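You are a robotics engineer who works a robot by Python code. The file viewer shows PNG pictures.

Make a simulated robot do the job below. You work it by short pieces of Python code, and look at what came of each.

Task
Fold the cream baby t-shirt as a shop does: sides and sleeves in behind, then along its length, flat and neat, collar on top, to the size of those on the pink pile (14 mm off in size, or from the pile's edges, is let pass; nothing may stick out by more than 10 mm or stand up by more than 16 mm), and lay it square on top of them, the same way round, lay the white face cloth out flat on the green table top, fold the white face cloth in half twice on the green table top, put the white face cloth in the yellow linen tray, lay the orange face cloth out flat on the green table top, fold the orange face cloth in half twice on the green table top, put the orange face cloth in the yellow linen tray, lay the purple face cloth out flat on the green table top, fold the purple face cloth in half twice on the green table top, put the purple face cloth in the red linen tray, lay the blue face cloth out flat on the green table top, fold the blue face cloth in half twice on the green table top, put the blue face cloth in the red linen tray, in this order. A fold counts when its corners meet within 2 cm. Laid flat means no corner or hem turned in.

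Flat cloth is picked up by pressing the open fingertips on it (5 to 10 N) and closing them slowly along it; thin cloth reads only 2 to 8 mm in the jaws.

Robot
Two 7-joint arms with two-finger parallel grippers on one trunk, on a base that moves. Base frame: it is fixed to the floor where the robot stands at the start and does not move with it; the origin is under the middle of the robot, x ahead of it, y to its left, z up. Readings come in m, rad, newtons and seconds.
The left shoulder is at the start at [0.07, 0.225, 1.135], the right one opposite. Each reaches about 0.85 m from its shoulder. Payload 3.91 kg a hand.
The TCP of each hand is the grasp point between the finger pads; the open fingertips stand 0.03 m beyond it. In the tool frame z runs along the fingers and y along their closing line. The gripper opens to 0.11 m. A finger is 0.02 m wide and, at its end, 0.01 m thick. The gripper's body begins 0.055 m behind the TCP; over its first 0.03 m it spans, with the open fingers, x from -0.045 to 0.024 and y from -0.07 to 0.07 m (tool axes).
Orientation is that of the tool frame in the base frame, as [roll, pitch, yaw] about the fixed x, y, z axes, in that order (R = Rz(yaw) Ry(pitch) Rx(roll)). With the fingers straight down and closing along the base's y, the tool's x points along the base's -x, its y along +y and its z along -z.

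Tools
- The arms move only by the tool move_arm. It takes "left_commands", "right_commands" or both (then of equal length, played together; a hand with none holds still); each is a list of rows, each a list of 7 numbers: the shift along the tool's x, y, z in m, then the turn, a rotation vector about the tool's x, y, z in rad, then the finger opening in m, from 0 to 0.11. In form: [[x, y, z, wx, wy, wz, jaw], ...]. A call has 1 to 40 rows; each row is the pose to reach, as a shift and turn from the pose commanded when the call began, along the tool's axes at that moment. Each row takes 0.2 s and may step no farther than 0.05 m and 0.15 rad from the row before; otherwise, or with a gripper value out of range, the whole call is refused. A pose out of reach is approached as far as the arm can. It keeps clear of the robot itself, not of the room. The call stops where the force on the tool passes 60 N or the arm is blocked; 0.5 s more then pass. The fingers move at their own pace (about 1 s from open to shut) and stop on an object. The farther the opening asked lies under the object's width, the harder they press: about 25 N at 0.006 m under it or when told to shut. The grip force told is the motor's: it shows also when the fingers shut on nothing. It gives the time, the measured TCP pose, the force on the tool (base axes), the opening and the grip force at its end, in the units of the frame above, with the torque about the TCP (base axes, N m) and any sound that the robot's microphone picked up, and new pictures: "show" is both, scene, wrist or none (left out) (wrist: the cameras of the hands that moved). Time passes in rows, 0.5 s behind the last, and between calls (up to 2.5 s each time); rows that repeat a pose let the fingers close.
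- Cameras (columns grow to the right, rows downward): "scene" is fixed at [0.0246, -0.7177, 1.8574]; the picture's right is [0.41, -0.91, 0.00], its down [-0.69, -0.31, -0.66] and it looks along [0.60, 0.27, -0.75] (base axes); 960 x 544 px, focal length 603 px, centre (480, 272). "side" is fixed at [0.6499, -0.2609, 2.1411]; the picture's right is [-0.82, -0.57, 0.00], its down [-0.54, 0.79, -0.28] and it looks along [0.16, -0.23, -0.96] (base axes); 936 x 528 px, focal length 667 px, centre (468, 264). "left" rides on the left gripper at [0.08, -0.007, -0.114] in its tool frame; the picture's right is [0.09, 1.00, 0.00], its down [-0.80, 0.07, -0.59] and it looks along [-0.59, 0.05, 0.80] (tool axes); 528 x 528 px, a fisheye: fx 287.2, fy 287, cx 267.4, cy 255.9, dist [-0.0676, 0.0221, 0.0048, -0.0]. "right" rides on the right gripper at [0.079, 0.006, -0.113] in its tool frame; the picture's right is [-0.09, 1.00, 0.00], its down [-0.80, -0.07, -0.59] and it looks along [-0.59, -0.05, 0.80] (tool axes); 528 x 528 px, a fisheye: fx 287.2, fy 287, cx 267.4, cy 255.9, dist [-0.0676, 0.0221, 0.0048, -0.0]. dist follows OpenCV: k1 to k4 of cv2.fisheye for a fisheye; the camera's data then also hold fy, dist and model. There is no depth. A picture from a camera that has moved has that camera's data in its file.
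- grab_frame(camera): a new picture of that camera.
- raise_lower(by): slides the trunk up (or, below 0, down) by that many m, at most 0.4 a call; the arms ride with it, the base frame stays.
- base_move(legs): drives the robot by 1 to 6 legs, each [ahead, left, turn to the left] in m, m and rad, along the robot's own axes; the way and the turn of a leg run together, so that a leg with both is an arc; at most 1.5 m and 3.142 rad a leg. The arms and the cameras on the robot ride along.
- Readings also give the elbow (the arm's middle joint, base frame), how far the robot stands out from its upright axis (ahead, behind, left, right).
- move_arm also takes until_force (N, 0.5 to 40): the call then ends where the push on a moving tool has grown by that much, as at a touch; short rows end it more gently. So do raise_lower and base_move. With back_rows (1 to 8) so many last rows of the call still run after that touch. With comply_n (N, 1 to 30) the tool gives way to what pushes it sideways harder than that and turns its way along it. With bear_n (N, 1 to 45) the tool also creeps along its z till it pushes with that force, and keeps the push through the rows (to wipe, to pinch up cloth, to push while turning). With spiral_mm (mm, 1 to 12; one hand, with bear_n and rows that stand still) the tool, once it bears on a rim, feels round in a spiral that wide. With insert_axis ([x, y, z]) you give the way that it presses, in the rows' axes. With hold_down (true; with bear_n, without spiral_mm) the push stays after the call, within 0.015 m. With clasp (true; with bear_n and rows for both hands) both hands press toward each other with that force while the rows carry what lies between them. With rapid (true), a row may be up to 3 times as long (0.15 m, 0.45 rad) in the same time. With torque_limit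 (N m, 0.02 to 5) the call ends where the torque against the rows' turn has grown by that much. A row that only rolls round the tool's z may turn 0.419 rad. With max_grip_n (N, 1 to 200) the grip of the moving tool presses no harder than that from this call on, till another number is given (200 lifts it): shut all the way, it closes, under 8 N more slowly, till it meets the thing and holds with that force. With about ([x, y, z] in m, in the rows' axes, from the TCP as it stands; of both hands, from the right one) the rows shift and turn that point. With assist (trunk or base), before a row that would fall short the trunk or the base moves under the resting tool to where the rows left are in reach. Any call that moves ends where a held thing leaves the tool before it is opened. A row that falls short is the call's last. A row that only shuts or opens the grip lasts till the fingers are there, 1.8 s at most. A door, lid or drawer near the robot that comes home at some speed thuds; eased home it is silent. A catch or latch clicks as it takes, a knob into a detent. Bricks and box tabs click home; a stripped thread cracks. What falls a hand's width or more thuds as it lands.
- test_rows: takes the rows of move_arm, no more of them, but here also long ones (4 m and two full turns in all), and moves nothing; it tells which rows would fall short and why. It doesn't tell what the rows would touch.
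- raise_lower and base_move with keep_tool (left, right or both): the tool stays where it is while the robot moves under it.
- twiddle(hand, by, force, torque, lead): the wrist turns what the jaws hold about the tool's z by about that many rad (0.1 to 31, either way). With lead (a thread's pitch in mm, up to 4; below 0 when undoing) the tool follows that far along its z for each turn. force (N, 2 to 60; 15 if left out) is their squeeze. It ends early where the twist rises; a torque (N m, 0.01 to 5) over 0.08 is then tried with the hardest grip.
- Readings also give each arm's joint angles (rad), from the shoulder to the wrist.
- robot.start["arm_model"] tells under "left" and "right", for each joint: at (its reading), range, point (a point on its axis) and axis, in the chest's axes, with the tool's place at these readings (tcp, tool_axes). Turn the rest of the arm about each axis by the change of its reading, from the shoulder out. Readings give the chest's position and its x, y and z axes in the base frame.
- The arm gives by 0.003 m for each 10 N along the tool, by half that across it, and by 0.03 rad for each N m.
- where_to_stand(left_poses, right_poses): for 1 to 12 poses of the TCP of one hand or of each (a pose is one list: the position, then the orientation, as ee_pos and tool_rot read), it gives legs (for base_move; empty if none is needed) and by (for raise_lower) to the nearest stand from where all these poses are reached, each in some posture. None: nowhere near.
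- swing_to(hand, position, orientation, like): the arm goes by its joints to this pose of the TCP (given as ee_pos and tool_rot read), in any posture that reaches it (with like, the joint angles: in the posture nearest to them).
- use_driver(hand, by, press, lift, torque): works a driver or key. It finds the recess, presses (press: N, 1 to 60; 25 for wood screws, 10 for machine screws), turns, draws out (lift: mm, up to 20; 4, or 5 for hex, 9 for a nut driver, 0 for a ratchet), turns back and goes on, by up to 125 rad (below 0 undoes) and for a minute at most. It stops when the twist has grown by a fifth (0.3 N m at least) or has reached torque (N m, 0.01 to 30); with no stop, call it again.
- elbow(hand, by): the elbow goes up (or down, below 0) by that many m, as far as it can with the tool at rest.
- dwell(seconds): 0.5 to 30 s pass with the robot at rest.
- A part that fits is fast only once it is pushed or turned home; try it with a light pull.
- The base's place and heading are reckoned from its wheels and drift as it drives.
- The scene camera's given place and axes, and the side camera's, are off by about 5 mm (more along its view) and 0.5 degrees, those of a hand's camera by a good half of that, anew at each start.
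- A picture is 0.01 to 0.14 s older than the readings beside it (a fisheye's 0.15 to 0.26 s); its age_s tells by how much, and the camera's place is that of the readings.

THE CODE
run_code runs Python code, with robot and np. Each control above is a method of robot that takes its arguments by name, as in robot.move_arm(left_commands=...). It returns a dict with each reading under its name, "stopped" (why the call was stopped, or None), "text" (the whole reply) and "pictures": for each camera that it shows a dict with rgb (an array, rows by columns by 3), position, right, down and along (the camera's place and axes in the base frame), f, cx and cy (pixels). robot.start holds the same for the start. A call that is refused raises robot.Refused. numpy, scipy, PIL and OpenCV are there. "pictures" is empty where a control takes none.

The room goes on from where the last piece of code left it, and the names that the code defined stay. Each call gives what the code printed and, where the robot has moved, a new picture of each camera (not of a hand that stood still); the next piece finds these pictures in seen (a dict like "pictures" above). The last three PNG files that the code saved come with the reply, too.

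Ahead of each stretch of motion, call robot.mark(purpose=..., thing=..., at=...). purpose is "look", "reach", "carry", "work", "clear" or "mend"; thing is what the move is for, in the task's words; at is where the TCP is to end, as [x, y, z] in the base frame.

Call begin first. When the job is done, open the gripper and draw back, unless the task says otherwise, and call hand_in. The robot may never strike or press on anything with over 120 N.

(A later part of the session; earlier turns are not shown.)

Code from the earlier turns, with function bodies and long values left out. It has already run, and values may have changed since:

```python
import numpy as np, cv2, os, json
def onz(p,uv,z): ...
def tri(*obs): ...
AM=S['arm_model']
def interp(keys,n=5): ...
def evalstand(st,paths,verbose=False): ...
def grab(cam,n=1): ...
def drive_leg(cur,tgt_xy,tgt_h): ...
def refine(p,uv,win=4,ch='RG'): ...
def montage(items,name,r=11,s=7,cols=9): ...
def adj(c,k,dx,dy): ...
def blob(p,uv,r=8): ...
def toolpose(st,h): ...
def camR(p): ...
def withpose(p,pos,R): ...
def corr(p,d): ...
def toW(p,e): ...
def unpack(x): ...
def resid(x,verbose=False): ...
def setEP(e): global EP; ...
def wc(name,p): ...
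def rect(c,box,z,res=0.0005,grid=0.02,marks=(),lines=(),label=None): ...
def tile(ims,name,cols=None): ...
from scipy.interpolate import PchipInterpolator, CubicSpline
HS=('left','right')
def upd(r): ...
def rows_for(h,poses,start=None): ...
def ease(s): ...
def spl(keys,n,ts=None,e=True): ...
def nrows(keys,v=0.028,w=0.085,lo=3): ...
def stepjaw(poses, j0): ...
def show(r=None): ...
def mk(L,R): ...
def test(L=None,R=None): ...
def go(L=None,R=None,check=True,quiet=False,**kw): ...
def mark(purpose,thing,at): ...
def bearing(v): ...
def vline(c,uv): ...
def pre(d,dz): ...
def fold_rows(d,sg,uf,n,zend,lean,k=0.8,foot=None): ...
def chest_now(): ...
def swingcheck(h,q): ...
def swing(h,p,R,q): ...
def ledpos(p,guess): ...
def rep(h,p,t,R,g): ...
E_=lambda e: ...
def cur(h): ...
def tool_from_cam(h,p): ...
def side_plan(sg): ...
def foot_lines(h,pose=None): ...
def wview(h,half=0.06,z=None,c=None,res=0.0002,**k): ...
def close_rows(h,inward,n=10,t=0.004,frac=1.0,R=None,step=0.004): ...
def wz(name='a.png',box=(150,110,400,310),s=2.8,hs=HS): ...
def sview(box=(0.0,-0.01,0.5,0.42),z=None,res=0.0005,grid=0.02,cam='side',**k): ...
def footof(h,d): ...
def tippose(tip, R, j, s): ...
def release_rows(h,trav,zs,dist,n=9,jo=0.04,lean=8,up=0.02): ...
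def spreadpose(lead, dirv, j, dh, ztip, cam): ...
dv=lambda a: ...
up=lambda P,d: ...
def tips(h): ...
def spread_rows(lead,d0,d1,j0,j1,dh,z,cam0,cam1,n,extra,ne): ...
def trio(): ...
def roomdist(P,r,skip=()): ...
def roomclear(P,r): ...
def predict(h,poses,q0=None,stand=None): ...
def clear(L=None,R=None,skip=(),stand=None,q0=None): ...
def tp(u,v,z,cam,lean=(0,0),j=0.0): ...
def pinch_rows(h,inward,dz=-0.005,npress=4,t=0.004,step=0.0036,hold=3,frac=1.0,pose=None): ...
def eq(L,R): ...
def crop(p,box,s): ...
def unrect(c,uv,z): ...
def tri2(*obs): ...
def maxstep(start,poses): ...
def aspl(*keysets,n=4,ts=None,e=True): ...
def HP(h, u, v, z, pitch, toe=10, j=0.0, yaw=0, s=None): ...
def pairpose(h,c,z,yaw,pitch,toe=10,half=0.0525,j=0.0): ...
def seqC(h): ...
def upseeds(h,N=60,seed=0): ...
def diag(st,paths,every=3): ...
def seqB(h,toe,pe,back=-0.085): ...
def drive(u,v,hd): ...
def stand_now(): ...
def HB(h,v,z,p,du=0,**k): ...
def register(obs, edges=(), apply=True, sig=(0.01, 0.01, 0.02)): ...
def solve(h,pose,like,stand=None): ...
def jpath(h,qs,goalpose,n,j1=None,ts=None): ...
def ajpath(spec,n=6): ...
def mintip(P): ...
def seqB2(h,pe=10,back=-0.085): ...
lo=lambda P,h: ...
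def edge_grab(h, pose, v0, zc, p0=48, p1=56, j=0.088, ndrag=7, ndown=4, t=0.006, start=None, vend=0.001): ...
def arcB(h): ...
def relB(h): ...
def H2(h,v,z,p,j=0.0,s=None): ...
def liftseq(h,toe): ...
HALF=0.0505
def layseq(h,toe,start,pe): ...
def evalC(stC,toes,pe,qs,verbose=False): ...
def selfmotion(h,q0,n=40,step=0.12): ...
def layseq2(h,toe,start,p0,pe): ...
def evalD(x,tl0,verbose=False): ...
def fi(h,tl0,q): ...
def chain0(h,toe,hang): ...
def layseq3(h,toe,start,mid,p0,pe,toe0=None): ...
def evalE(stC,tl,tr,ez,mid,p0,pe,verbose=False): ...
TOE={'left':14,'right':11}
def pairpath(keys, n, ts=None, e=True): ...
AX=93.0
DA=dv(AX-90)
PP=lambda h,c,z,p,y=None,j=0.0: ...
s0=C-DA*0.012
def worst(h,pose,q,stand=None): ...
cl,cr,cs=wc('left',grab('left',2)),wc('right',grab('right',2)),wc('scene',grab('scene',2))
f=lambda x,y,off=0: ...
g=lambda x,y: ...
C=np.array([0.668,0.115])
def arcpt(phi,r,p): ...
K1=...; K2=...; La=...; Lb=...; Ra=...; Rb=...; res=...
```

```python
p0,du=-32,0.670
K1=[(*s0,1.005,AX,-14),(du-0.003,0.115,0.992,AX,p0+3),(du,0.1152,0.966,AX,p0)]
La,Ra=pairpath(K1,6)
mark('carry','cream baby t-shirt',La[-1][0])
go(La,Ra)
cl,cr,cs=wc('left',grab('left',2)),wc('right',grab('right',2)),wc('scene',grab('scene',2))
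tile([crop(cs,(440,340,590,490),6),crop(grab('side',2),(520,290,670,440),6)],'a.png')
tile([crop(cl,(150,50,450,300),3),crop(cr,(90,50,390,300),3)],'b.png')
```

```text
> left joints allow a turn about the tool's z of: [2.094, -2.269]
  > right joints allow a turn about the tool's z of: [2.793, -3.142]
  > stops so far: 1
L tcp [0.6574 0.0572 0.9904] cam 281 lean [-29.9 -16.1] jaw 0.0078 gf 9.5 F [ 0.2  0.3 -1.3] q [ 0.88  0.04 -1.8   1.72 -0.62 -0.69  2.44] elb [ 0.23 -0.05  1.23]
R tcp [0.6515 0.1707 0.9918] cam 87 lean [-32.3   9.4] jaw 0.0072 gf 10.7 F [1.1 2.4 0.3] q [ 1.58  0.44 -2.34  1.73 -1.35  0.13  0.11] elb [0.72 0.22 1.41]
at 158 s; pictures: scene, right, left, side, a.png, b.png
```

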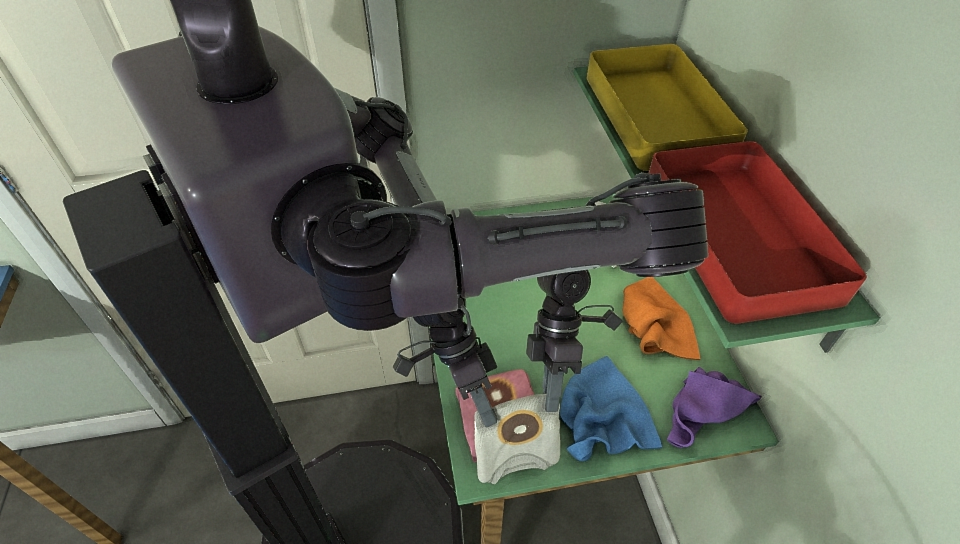

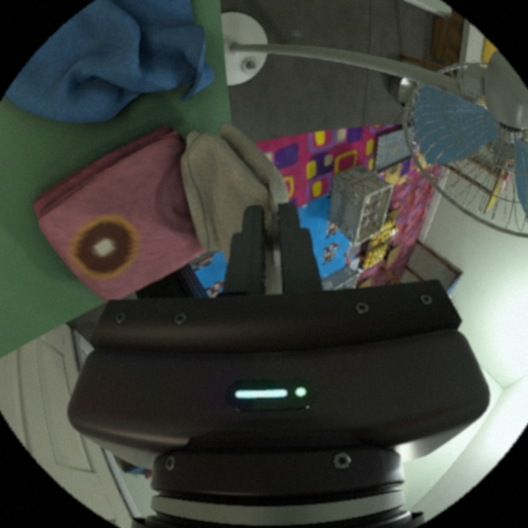

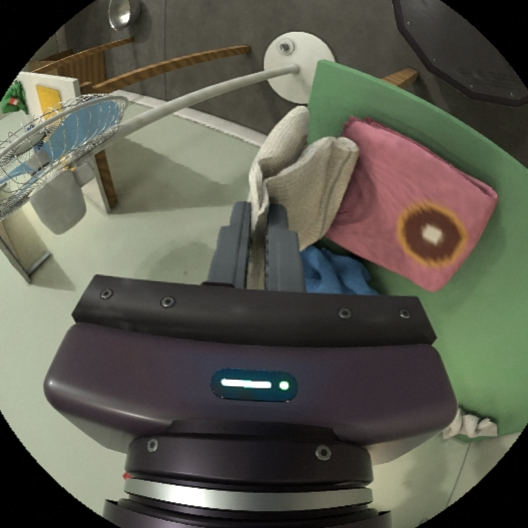

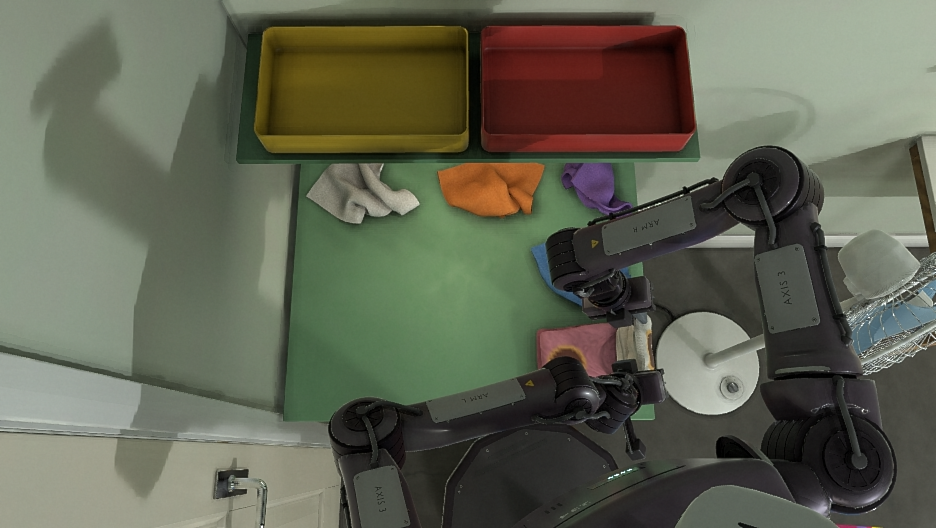

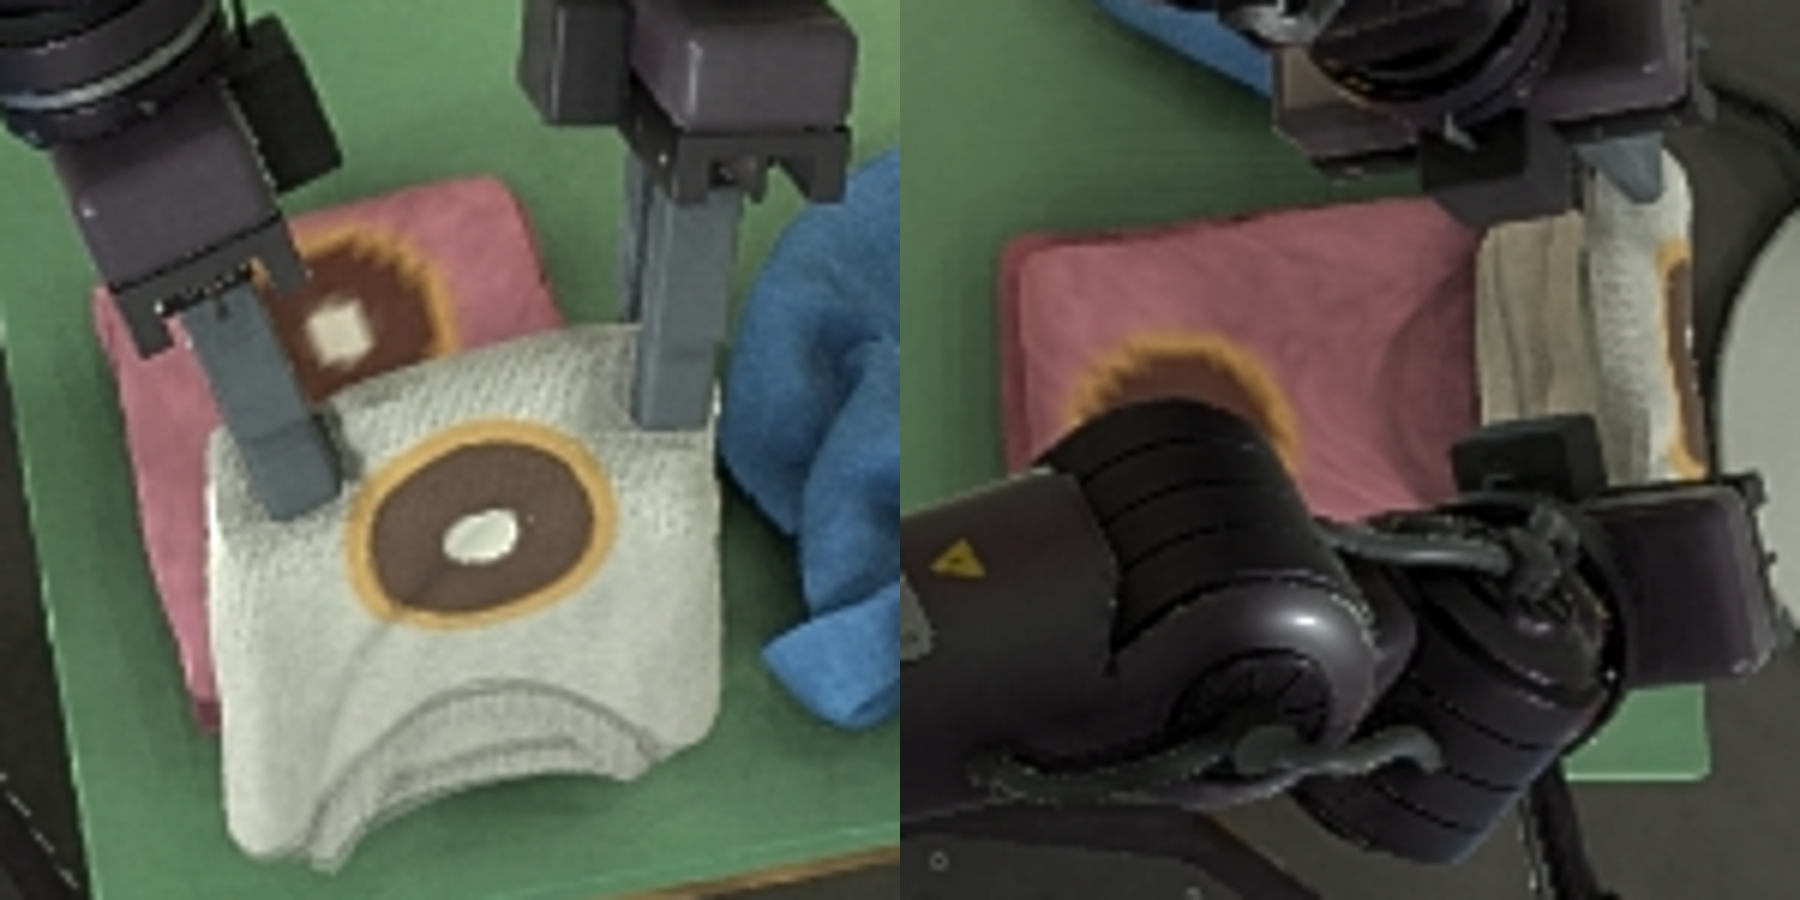

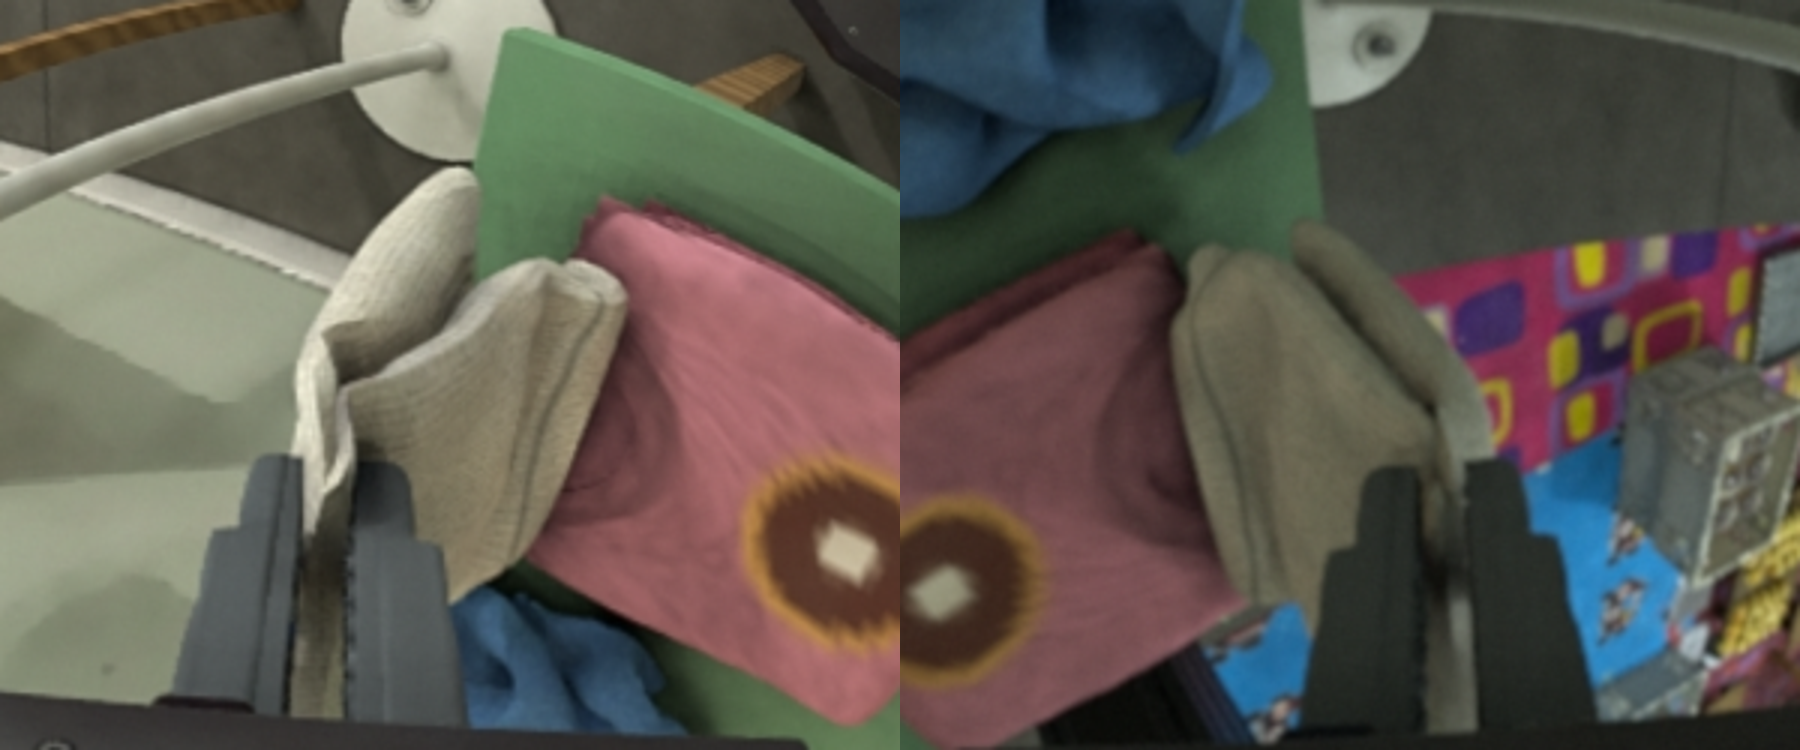

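```python
sdp=wc('side',grab('side',2))
print('hem edge side',[np.round(onz(sdp,(520+(1478-900)/6,290+y/6),0.832),3) for y in(250,330,410)])
fl=lambda x,y:(150+x/3,50+y/3);fr_=lambda x,y:(90+(x-900)/3,50+y/3)
print('L',[np.round(onz(cl,fl(*p),0.832),3) for p in[(625,295),(575,430),(520,565)]],'R',[np.round(onz(cr,fr_(*p),0.832),3) for p in[(1172,330),(1195,480),(1245,595)]])
for p1,u1 in[(-36,0.68),(-38,0.685),(-40,0.69),(-40,0.70)]:
    K1=[(du,0.1152,0.966,AX,p0),(du+0.002,0.1153,0.98,AX,p0-1),(u1,0.116,0.985,AX,p1),(u1,0.116,0.97,AX,p1)]
    La,Ra=pairpath(K1,7)
    res=clear(La,Ra);print(p1,u1,test(La,Ra))
```

```text
hem edge side [array([0.655, 0.167, 0.832]), array([0.653, 0.14 , 0.832]), array([0.651, 0.114, 0.832])]
L [array([0.656, 0.064, 0.832]), array([0.656, 0.119, 0.832]), array([0.656, 0.191, 0.832])] R [array([0.656, 0.158, 0.832]), array([0.652, 0.1  , 0.832]), array([0.659, 0.04 , 0.832])]
  left {} err 0.000 end q [ 0.87  0.06 -1.81  1.71 -0.55 -0.62  2.39] elb [ 0.22 -0.06  1.23]
  right {} err 0.000 end q [ 1.57  0.39 -2.38  1.69 -1.37  0.17  0.11] elb [0.7  0.22 1.41]
  arms 0.059
-36 0.68 every row is in reach
  left {} err 0.000 end q [ 0.86  0.07 -1.82  1.7  -0.5  -0.6   2.36] elb [ 0.22 -0.06  1.23]
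  right {} err 0.000 end q [ 1.57  0.36 -2.4   1.67 -1.38  0.18  0.11] elb [0.69 0.22 1.41]
  arms 0.059
-38 0.685 every row is in reach
  left {} err 0.000 end q [ 0.85  0.08 -1.83  1.7  -0.45 -0.57  2.34] elb [ 0.22 -0.06  1.22]
  right {} err 0.000 end q [ 1.56  0.33 -2.43  1.65 -1.39  0.2   0.12] elb [0.69 0.22 1.41]
  arms 0.059
-40 0.69 every row is in reach
  left {} err 0.000 end q [ 0.84  0.04 -1.83  1.67 -0.45 -0.57  2.34] elb [ 0.23 -0.06  1.22]
  right {} err 0.000 end q [ 1.56  0.36 -2.43  1.67 -1.39  0.18  0.11] elb [0.69 0.22 1.41]
  arms 0.059
-40 0.7 every row is in reach
at 158 s; pictures: scene, side
```

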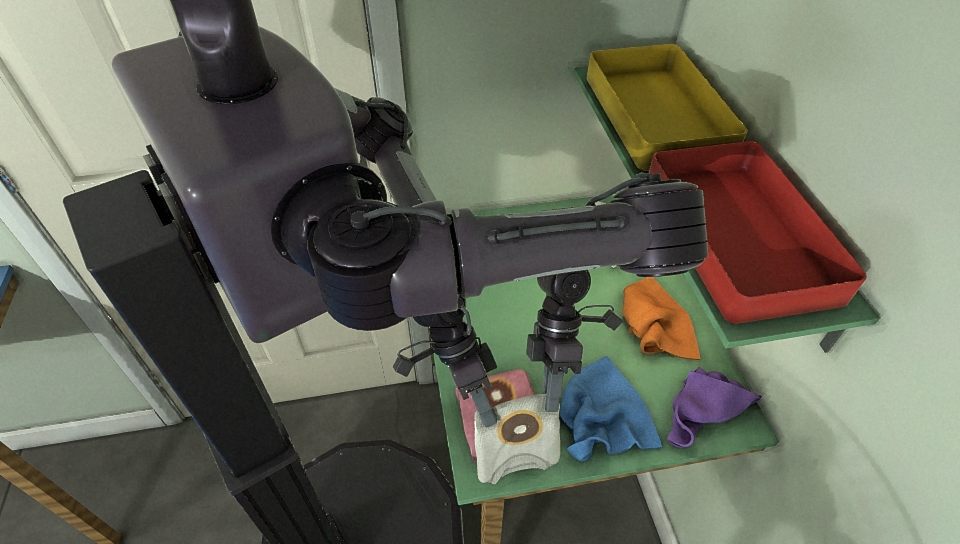

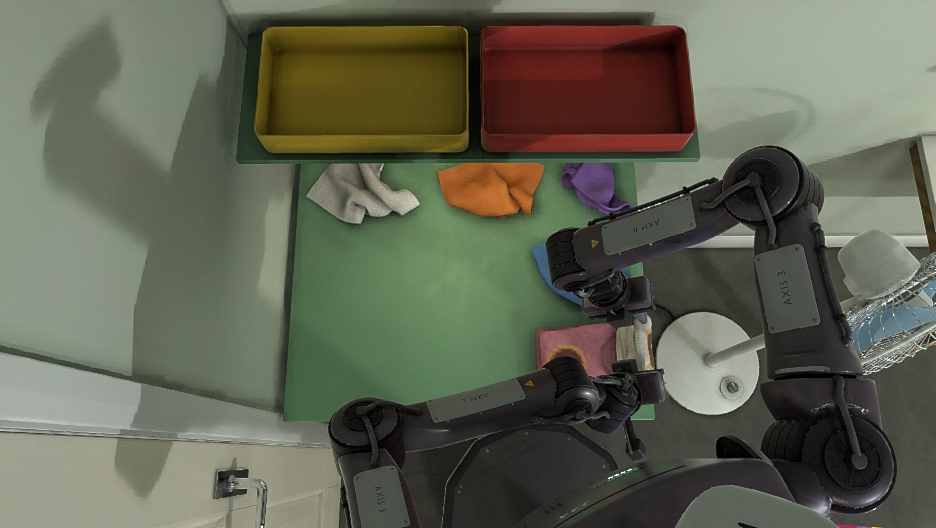

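```python
K1=[(du,0.1152,0.966,AX,p0),(du+0.003,0.1153,0.983,AX,p0-1),(0.698,0.1165,0.984,AX,-39)]
La,Ra=pairpath(K1,6)
mark('mend','cream baby t-shirt',La[-1][0])
go(La,Ra)
cl,cr,cs=wc('left',grab('left',2)),wc('right',grab('right',2)),wc('scene',grab('scene',2));sdp=wc('side',grab('side',2))
tile([crop(cs,(440,360,590,510),6),crop(sdp,(540,290,690,440),6)],'a.png')
tile([crop(cl,(150,50,450,300),3),crop(cr,(90,50,390,300),3)],'b.png')
```

```text
> left joints allow a turn about the tool's z of: [2.094, -2.094]
  > right joints allow a turn about the tool's z of: [2.793, -3.142]
  > stops so far: 1
L tcp [0.6817 0.0576 1.0071] cam 282 lean [-36.9 -15.7] jaw 0.0078 gf 9.8 F [-0.3 -0.4 -3.2] q [ 0.86  0.05 -1.8   1.71 -0.5  -0.6   2.38] elb [ 0.23 -0.06  1.23]
R tcp [0.6761 0.1718 1.0065] cam 86 lean [-38.7   9.2] jaw 0.0072 gf 11.6 F [-0.3  3.4 -0.2] q [ 1.61  0.39 -2.42  1.73 -1.39  0.18  0.13] elb [0.7  0.22 1.42]
at 161 s; pictures: scene, right, left, side, a.png, b.png
```

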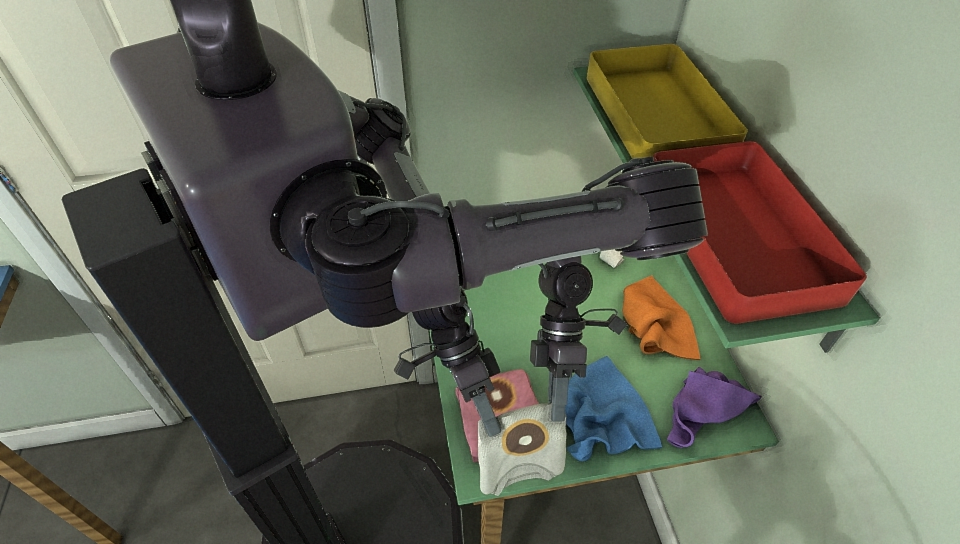

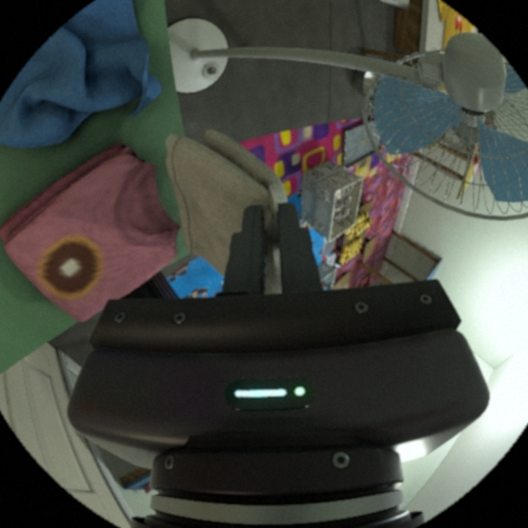

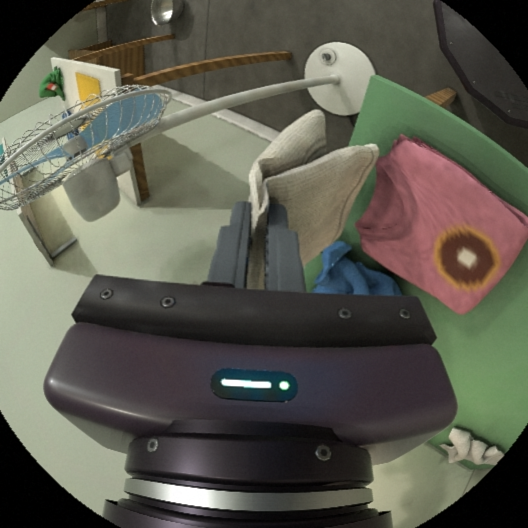

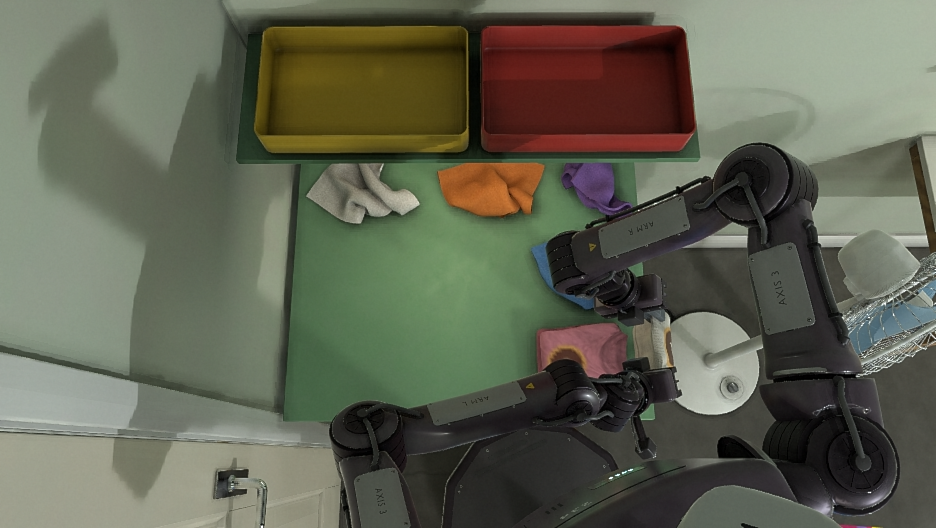

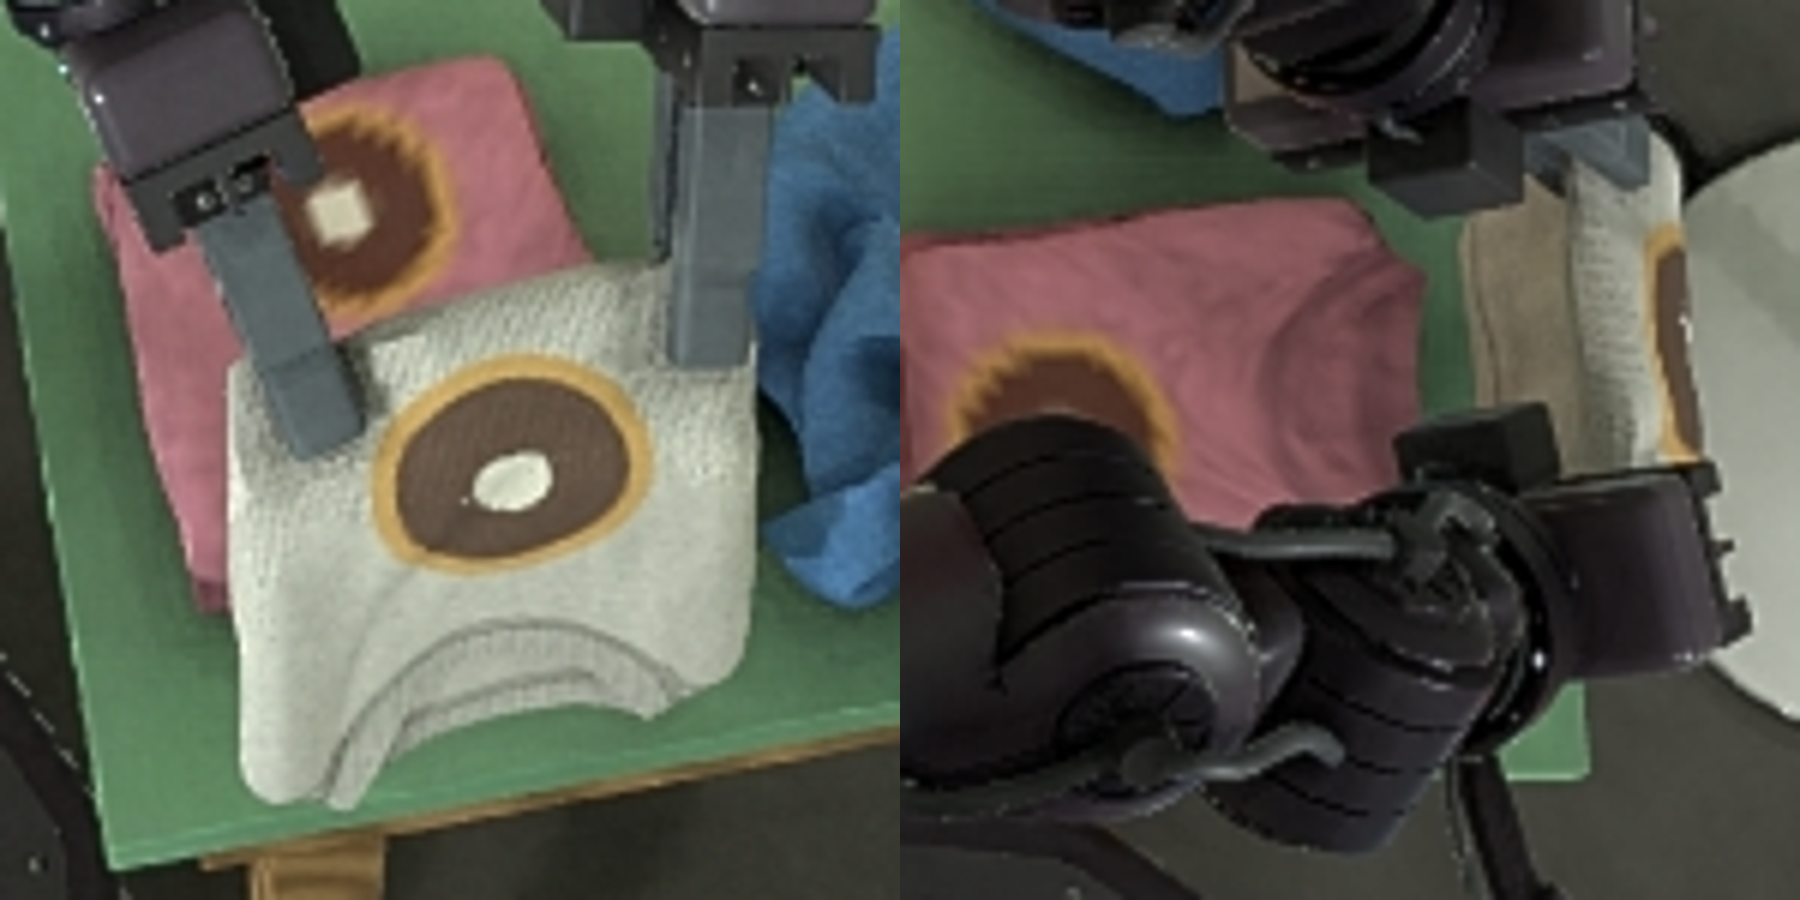

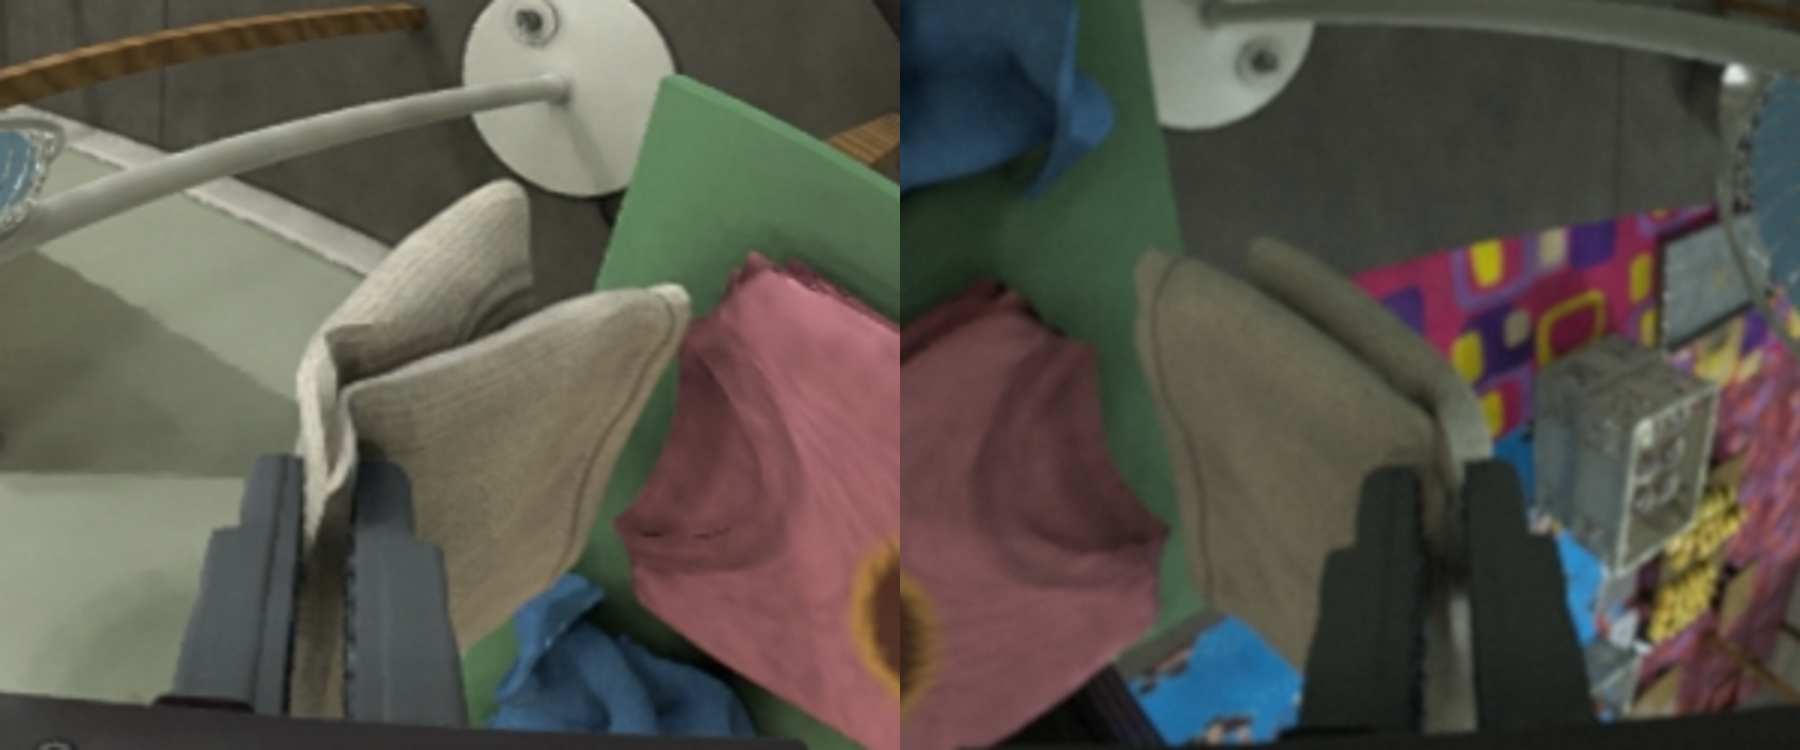

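```python
print(tri((cl,fl(688,292)),(cr,fr_(1188,612))),tri((cr,fr_(1145,258)),(sdp,(540+(1468-900)/6,290+222/6))))
C=np.array([0.670,0.115])
K2=[(0.698,0.1165,0.984,AX,-39),(0.691,0.1162,0.971,AX,-39),(0.66,0.1145,0.968,AX,-39),arcpt(20,0.139,-38),arcpt(35,0.135,-37),arcpt(55,0.133,-35),arcpt(70,0.135,-33),arcpt(80.5,0.139,-32)]
Lb,Rb=pairpath(K2,20);print(np.round(K2,3))
res=clear(Lb,Rb);print(test(Lb,Rb))
mark('carry','cream baby t-shirt',Lb[-1][0])
go(Lb,Rb)
cl,cr,cs=wc('left',grab('left',2)),wc('right',grab('right',2)),wc('scene',grab('scene',2));sdp=wc('side',grab('side',2))
PILE=[(0.502,0.170),(0.517,0.031),(0.667,0.037),(0.685,0.076),(0.678,0.161),(0.66,0.185),(0.502,0.170)]
box=(0.47,-0.01,0.73,0.23)
tile([rect(c,box,0.845,0.0003,lines=[PILE]) for c in(cs,sdp)],'a.png')
tile([crop(cl,(60,20,450,320),2.4),crop(cr,(90,20,480,320),2.4)],'b.png')
```

```text
(array([0.68  , 0.0513, 0.851 ]), [np.float64(0.0018296434140428984), np.float64(0.0018296434140427978)]) (array([0.6986, 0.1782, 0.8263]), [np.float64(0.005438016335588628), np.float64(0.005438016335588688)])
[[  0.698   0.116   0.984  93.    -39.   ]
 [  0.691   0.116   0.971  93.    -39.   ]
 [  0.66    0.114   0.968  93.    -39.   ]
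 [  0.623   0.113   0.961  93.    -38.   ]
 [  0.593   0.111   0.941  93.    -37.   ]
 [  0.561   0.109   0.906  93.    -35.   ]
 [  0.543   0.108   0.876  93.    -33.   ]
 [  0.533   0.108   0.853  93.    -32.   ]]
  left {} err 0.000 end q [ 0.85  0.36 -1.99  1.61 -0.27 -0.38  2.09] elb [ 0.15 -0.11  1.24]
  right {} err 0.000 end q [ 1.16 -0.13 -2.36  0.83 -1.33  0.29 -0.09] elb [0.57 0.14 1.3 ]
  arms 0.059
every row is in reach
  > left joints allow a turn about the tool's z of: [5.585, -2.443]
  > right joints allow a turn about the tool's z of: [3.142, -2.967]
  > stops so far: 1
L tcp [0.521  0.0488 0.8785] cam 280 lean [-30.4 -15.6] jaw 0.0080 gf 10.0 F [ 0.3 -0.3  0. ] q [ 0.85  0.36 -1.99  1.62 -0.26 -0.38  2.08] elb [ 0.15 -0.11  1.24]
R tcp [0.5136 0.1614 0.8783] cam 87 lean [-32.1   9.1] jaw 0.0074 gf 11.5 F [3.3 3.8 2.5] q [ 1.21 -0.13 -2.44  0.91 -1.27  0.35 -0.01] elb [0.57 0.15 1.31]
at 165 s; pictures: scene, right, left, side, a.png, b.png
```

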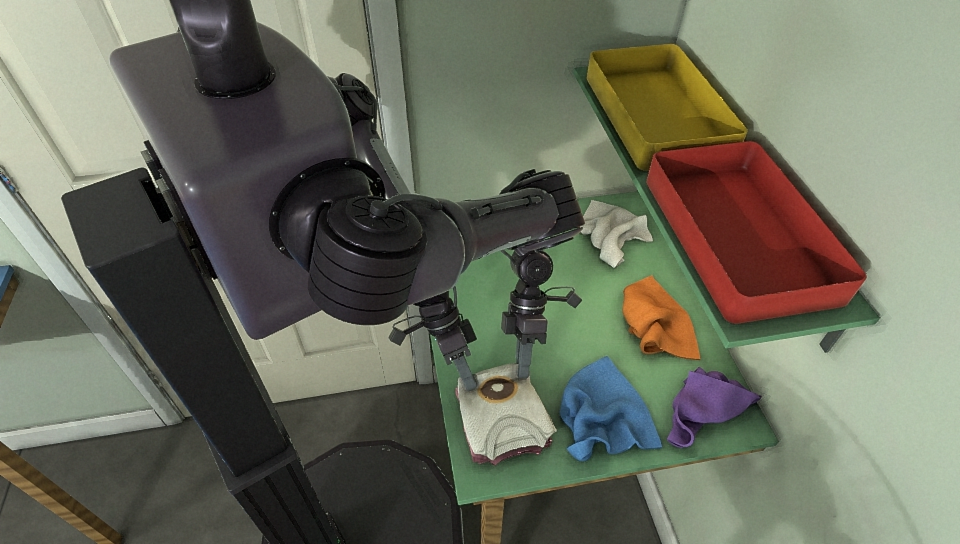

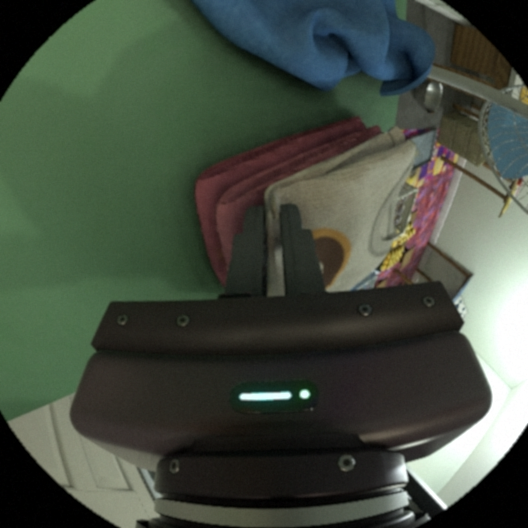

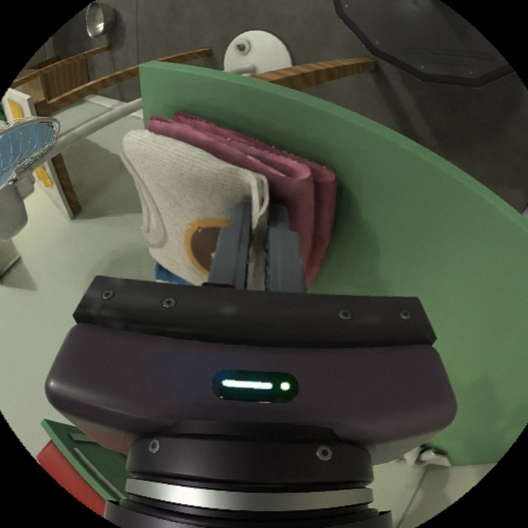

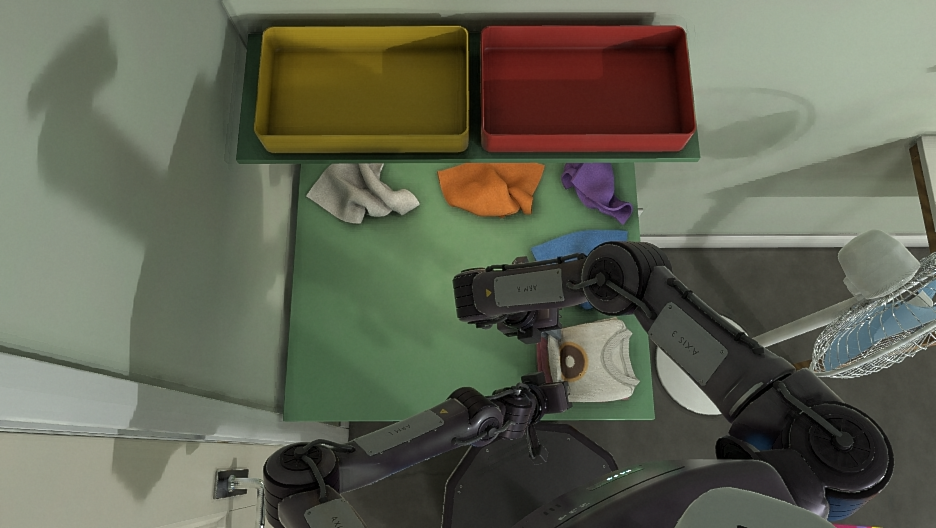

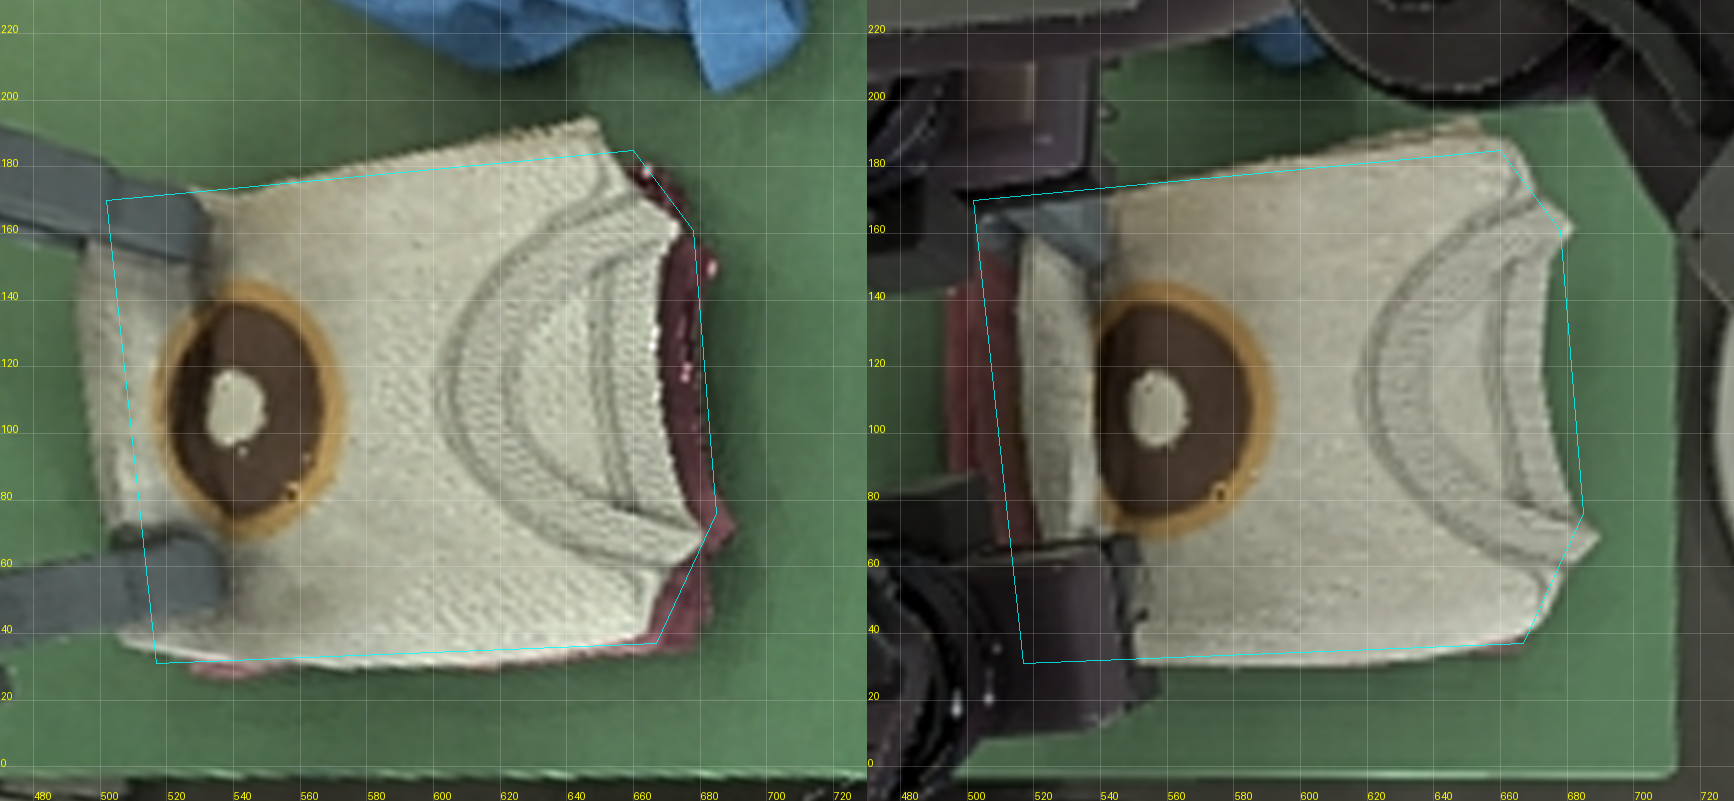

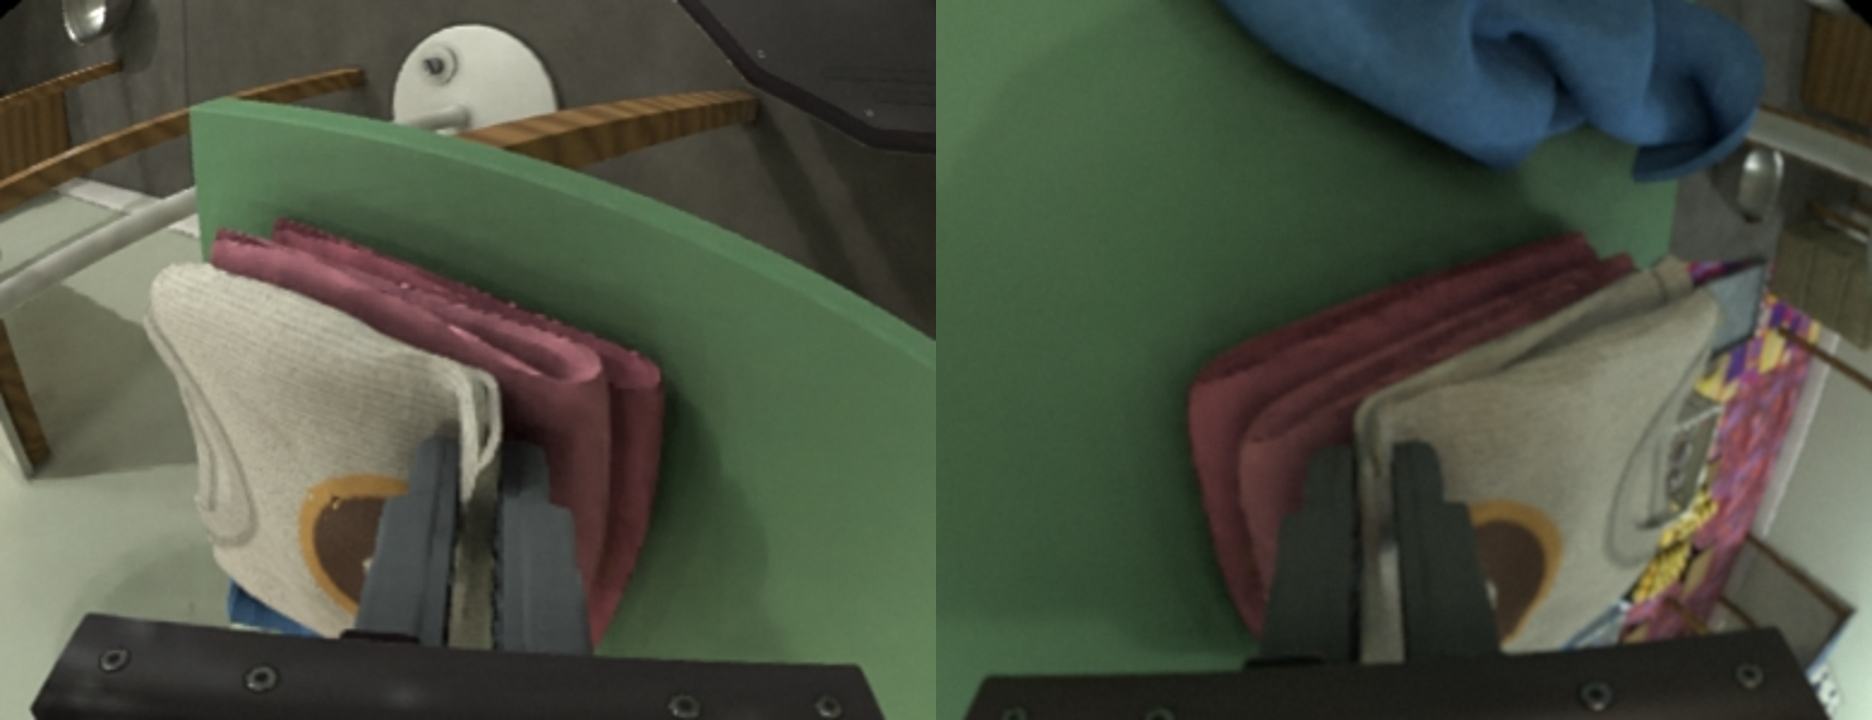

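```python
def relpose(h,c,z,p,j):
    sg=-1 if h=='left' else 1;q=np.array(c)+sg*HALF*dv(AX);return HP(h,q[0],q[1],z,p,TOE[h],j,AX,s='up')
for h in HS:print(np.round(tips(h),4))
c1=np.array(K2[-1][:2])-DA*0.0034
keys=[(0,0.851,-32,0.008),(0.004,0.849,-32,0.017),(0.018,0.848,-32,0.030),(0.036,0.850,-32,0.036),(0.052,0.868,-30,0.04),(0.075,0.92,-24,0.045)]
f=PchipInterpolator([0,2,5,8,10.5,14],np.array(keys))
rows={h:[relpose(h,c1-DA*x[0],x[1],x[2],x[3]) for x in f(np.arange(1,15))] for h in HS}
res=clear(rows['left'],rows['right']);print(test(rows['left'],rows['right']),[worst(h,None,res[h][0][k]) for h in HS for k in(0,13)])
```

```text
[[0.5467 0.0574 0.8606]
 [0.5396 0.0571 0.856 ]
 [0.5328 0.0567 0.8518]
 [0.5256 0.0564 0.8472]]
[[0.5192 0.1561 0.8469]
 [0.5264 0.1565 0.8514]
 [0.5326 0.1568 0.8553]
 [0.5398 0.1572 0.8598]]
  left {} err 0.000 end q [ 1.04  0.51 -1.93  1.92 -0.55 -0.53  2.27] elb [ 0.1  -0.11  1.29]
  right {} err 0.000 end q [ 1.46 -0.08 -2.34  1.2  -1.22  0.4   0.11] elb [0.57 0.18 1.39]
  arms 0.059
every row is in reach [{}, {}, {}, {}]
at 165 s; pictures: scene, side
```

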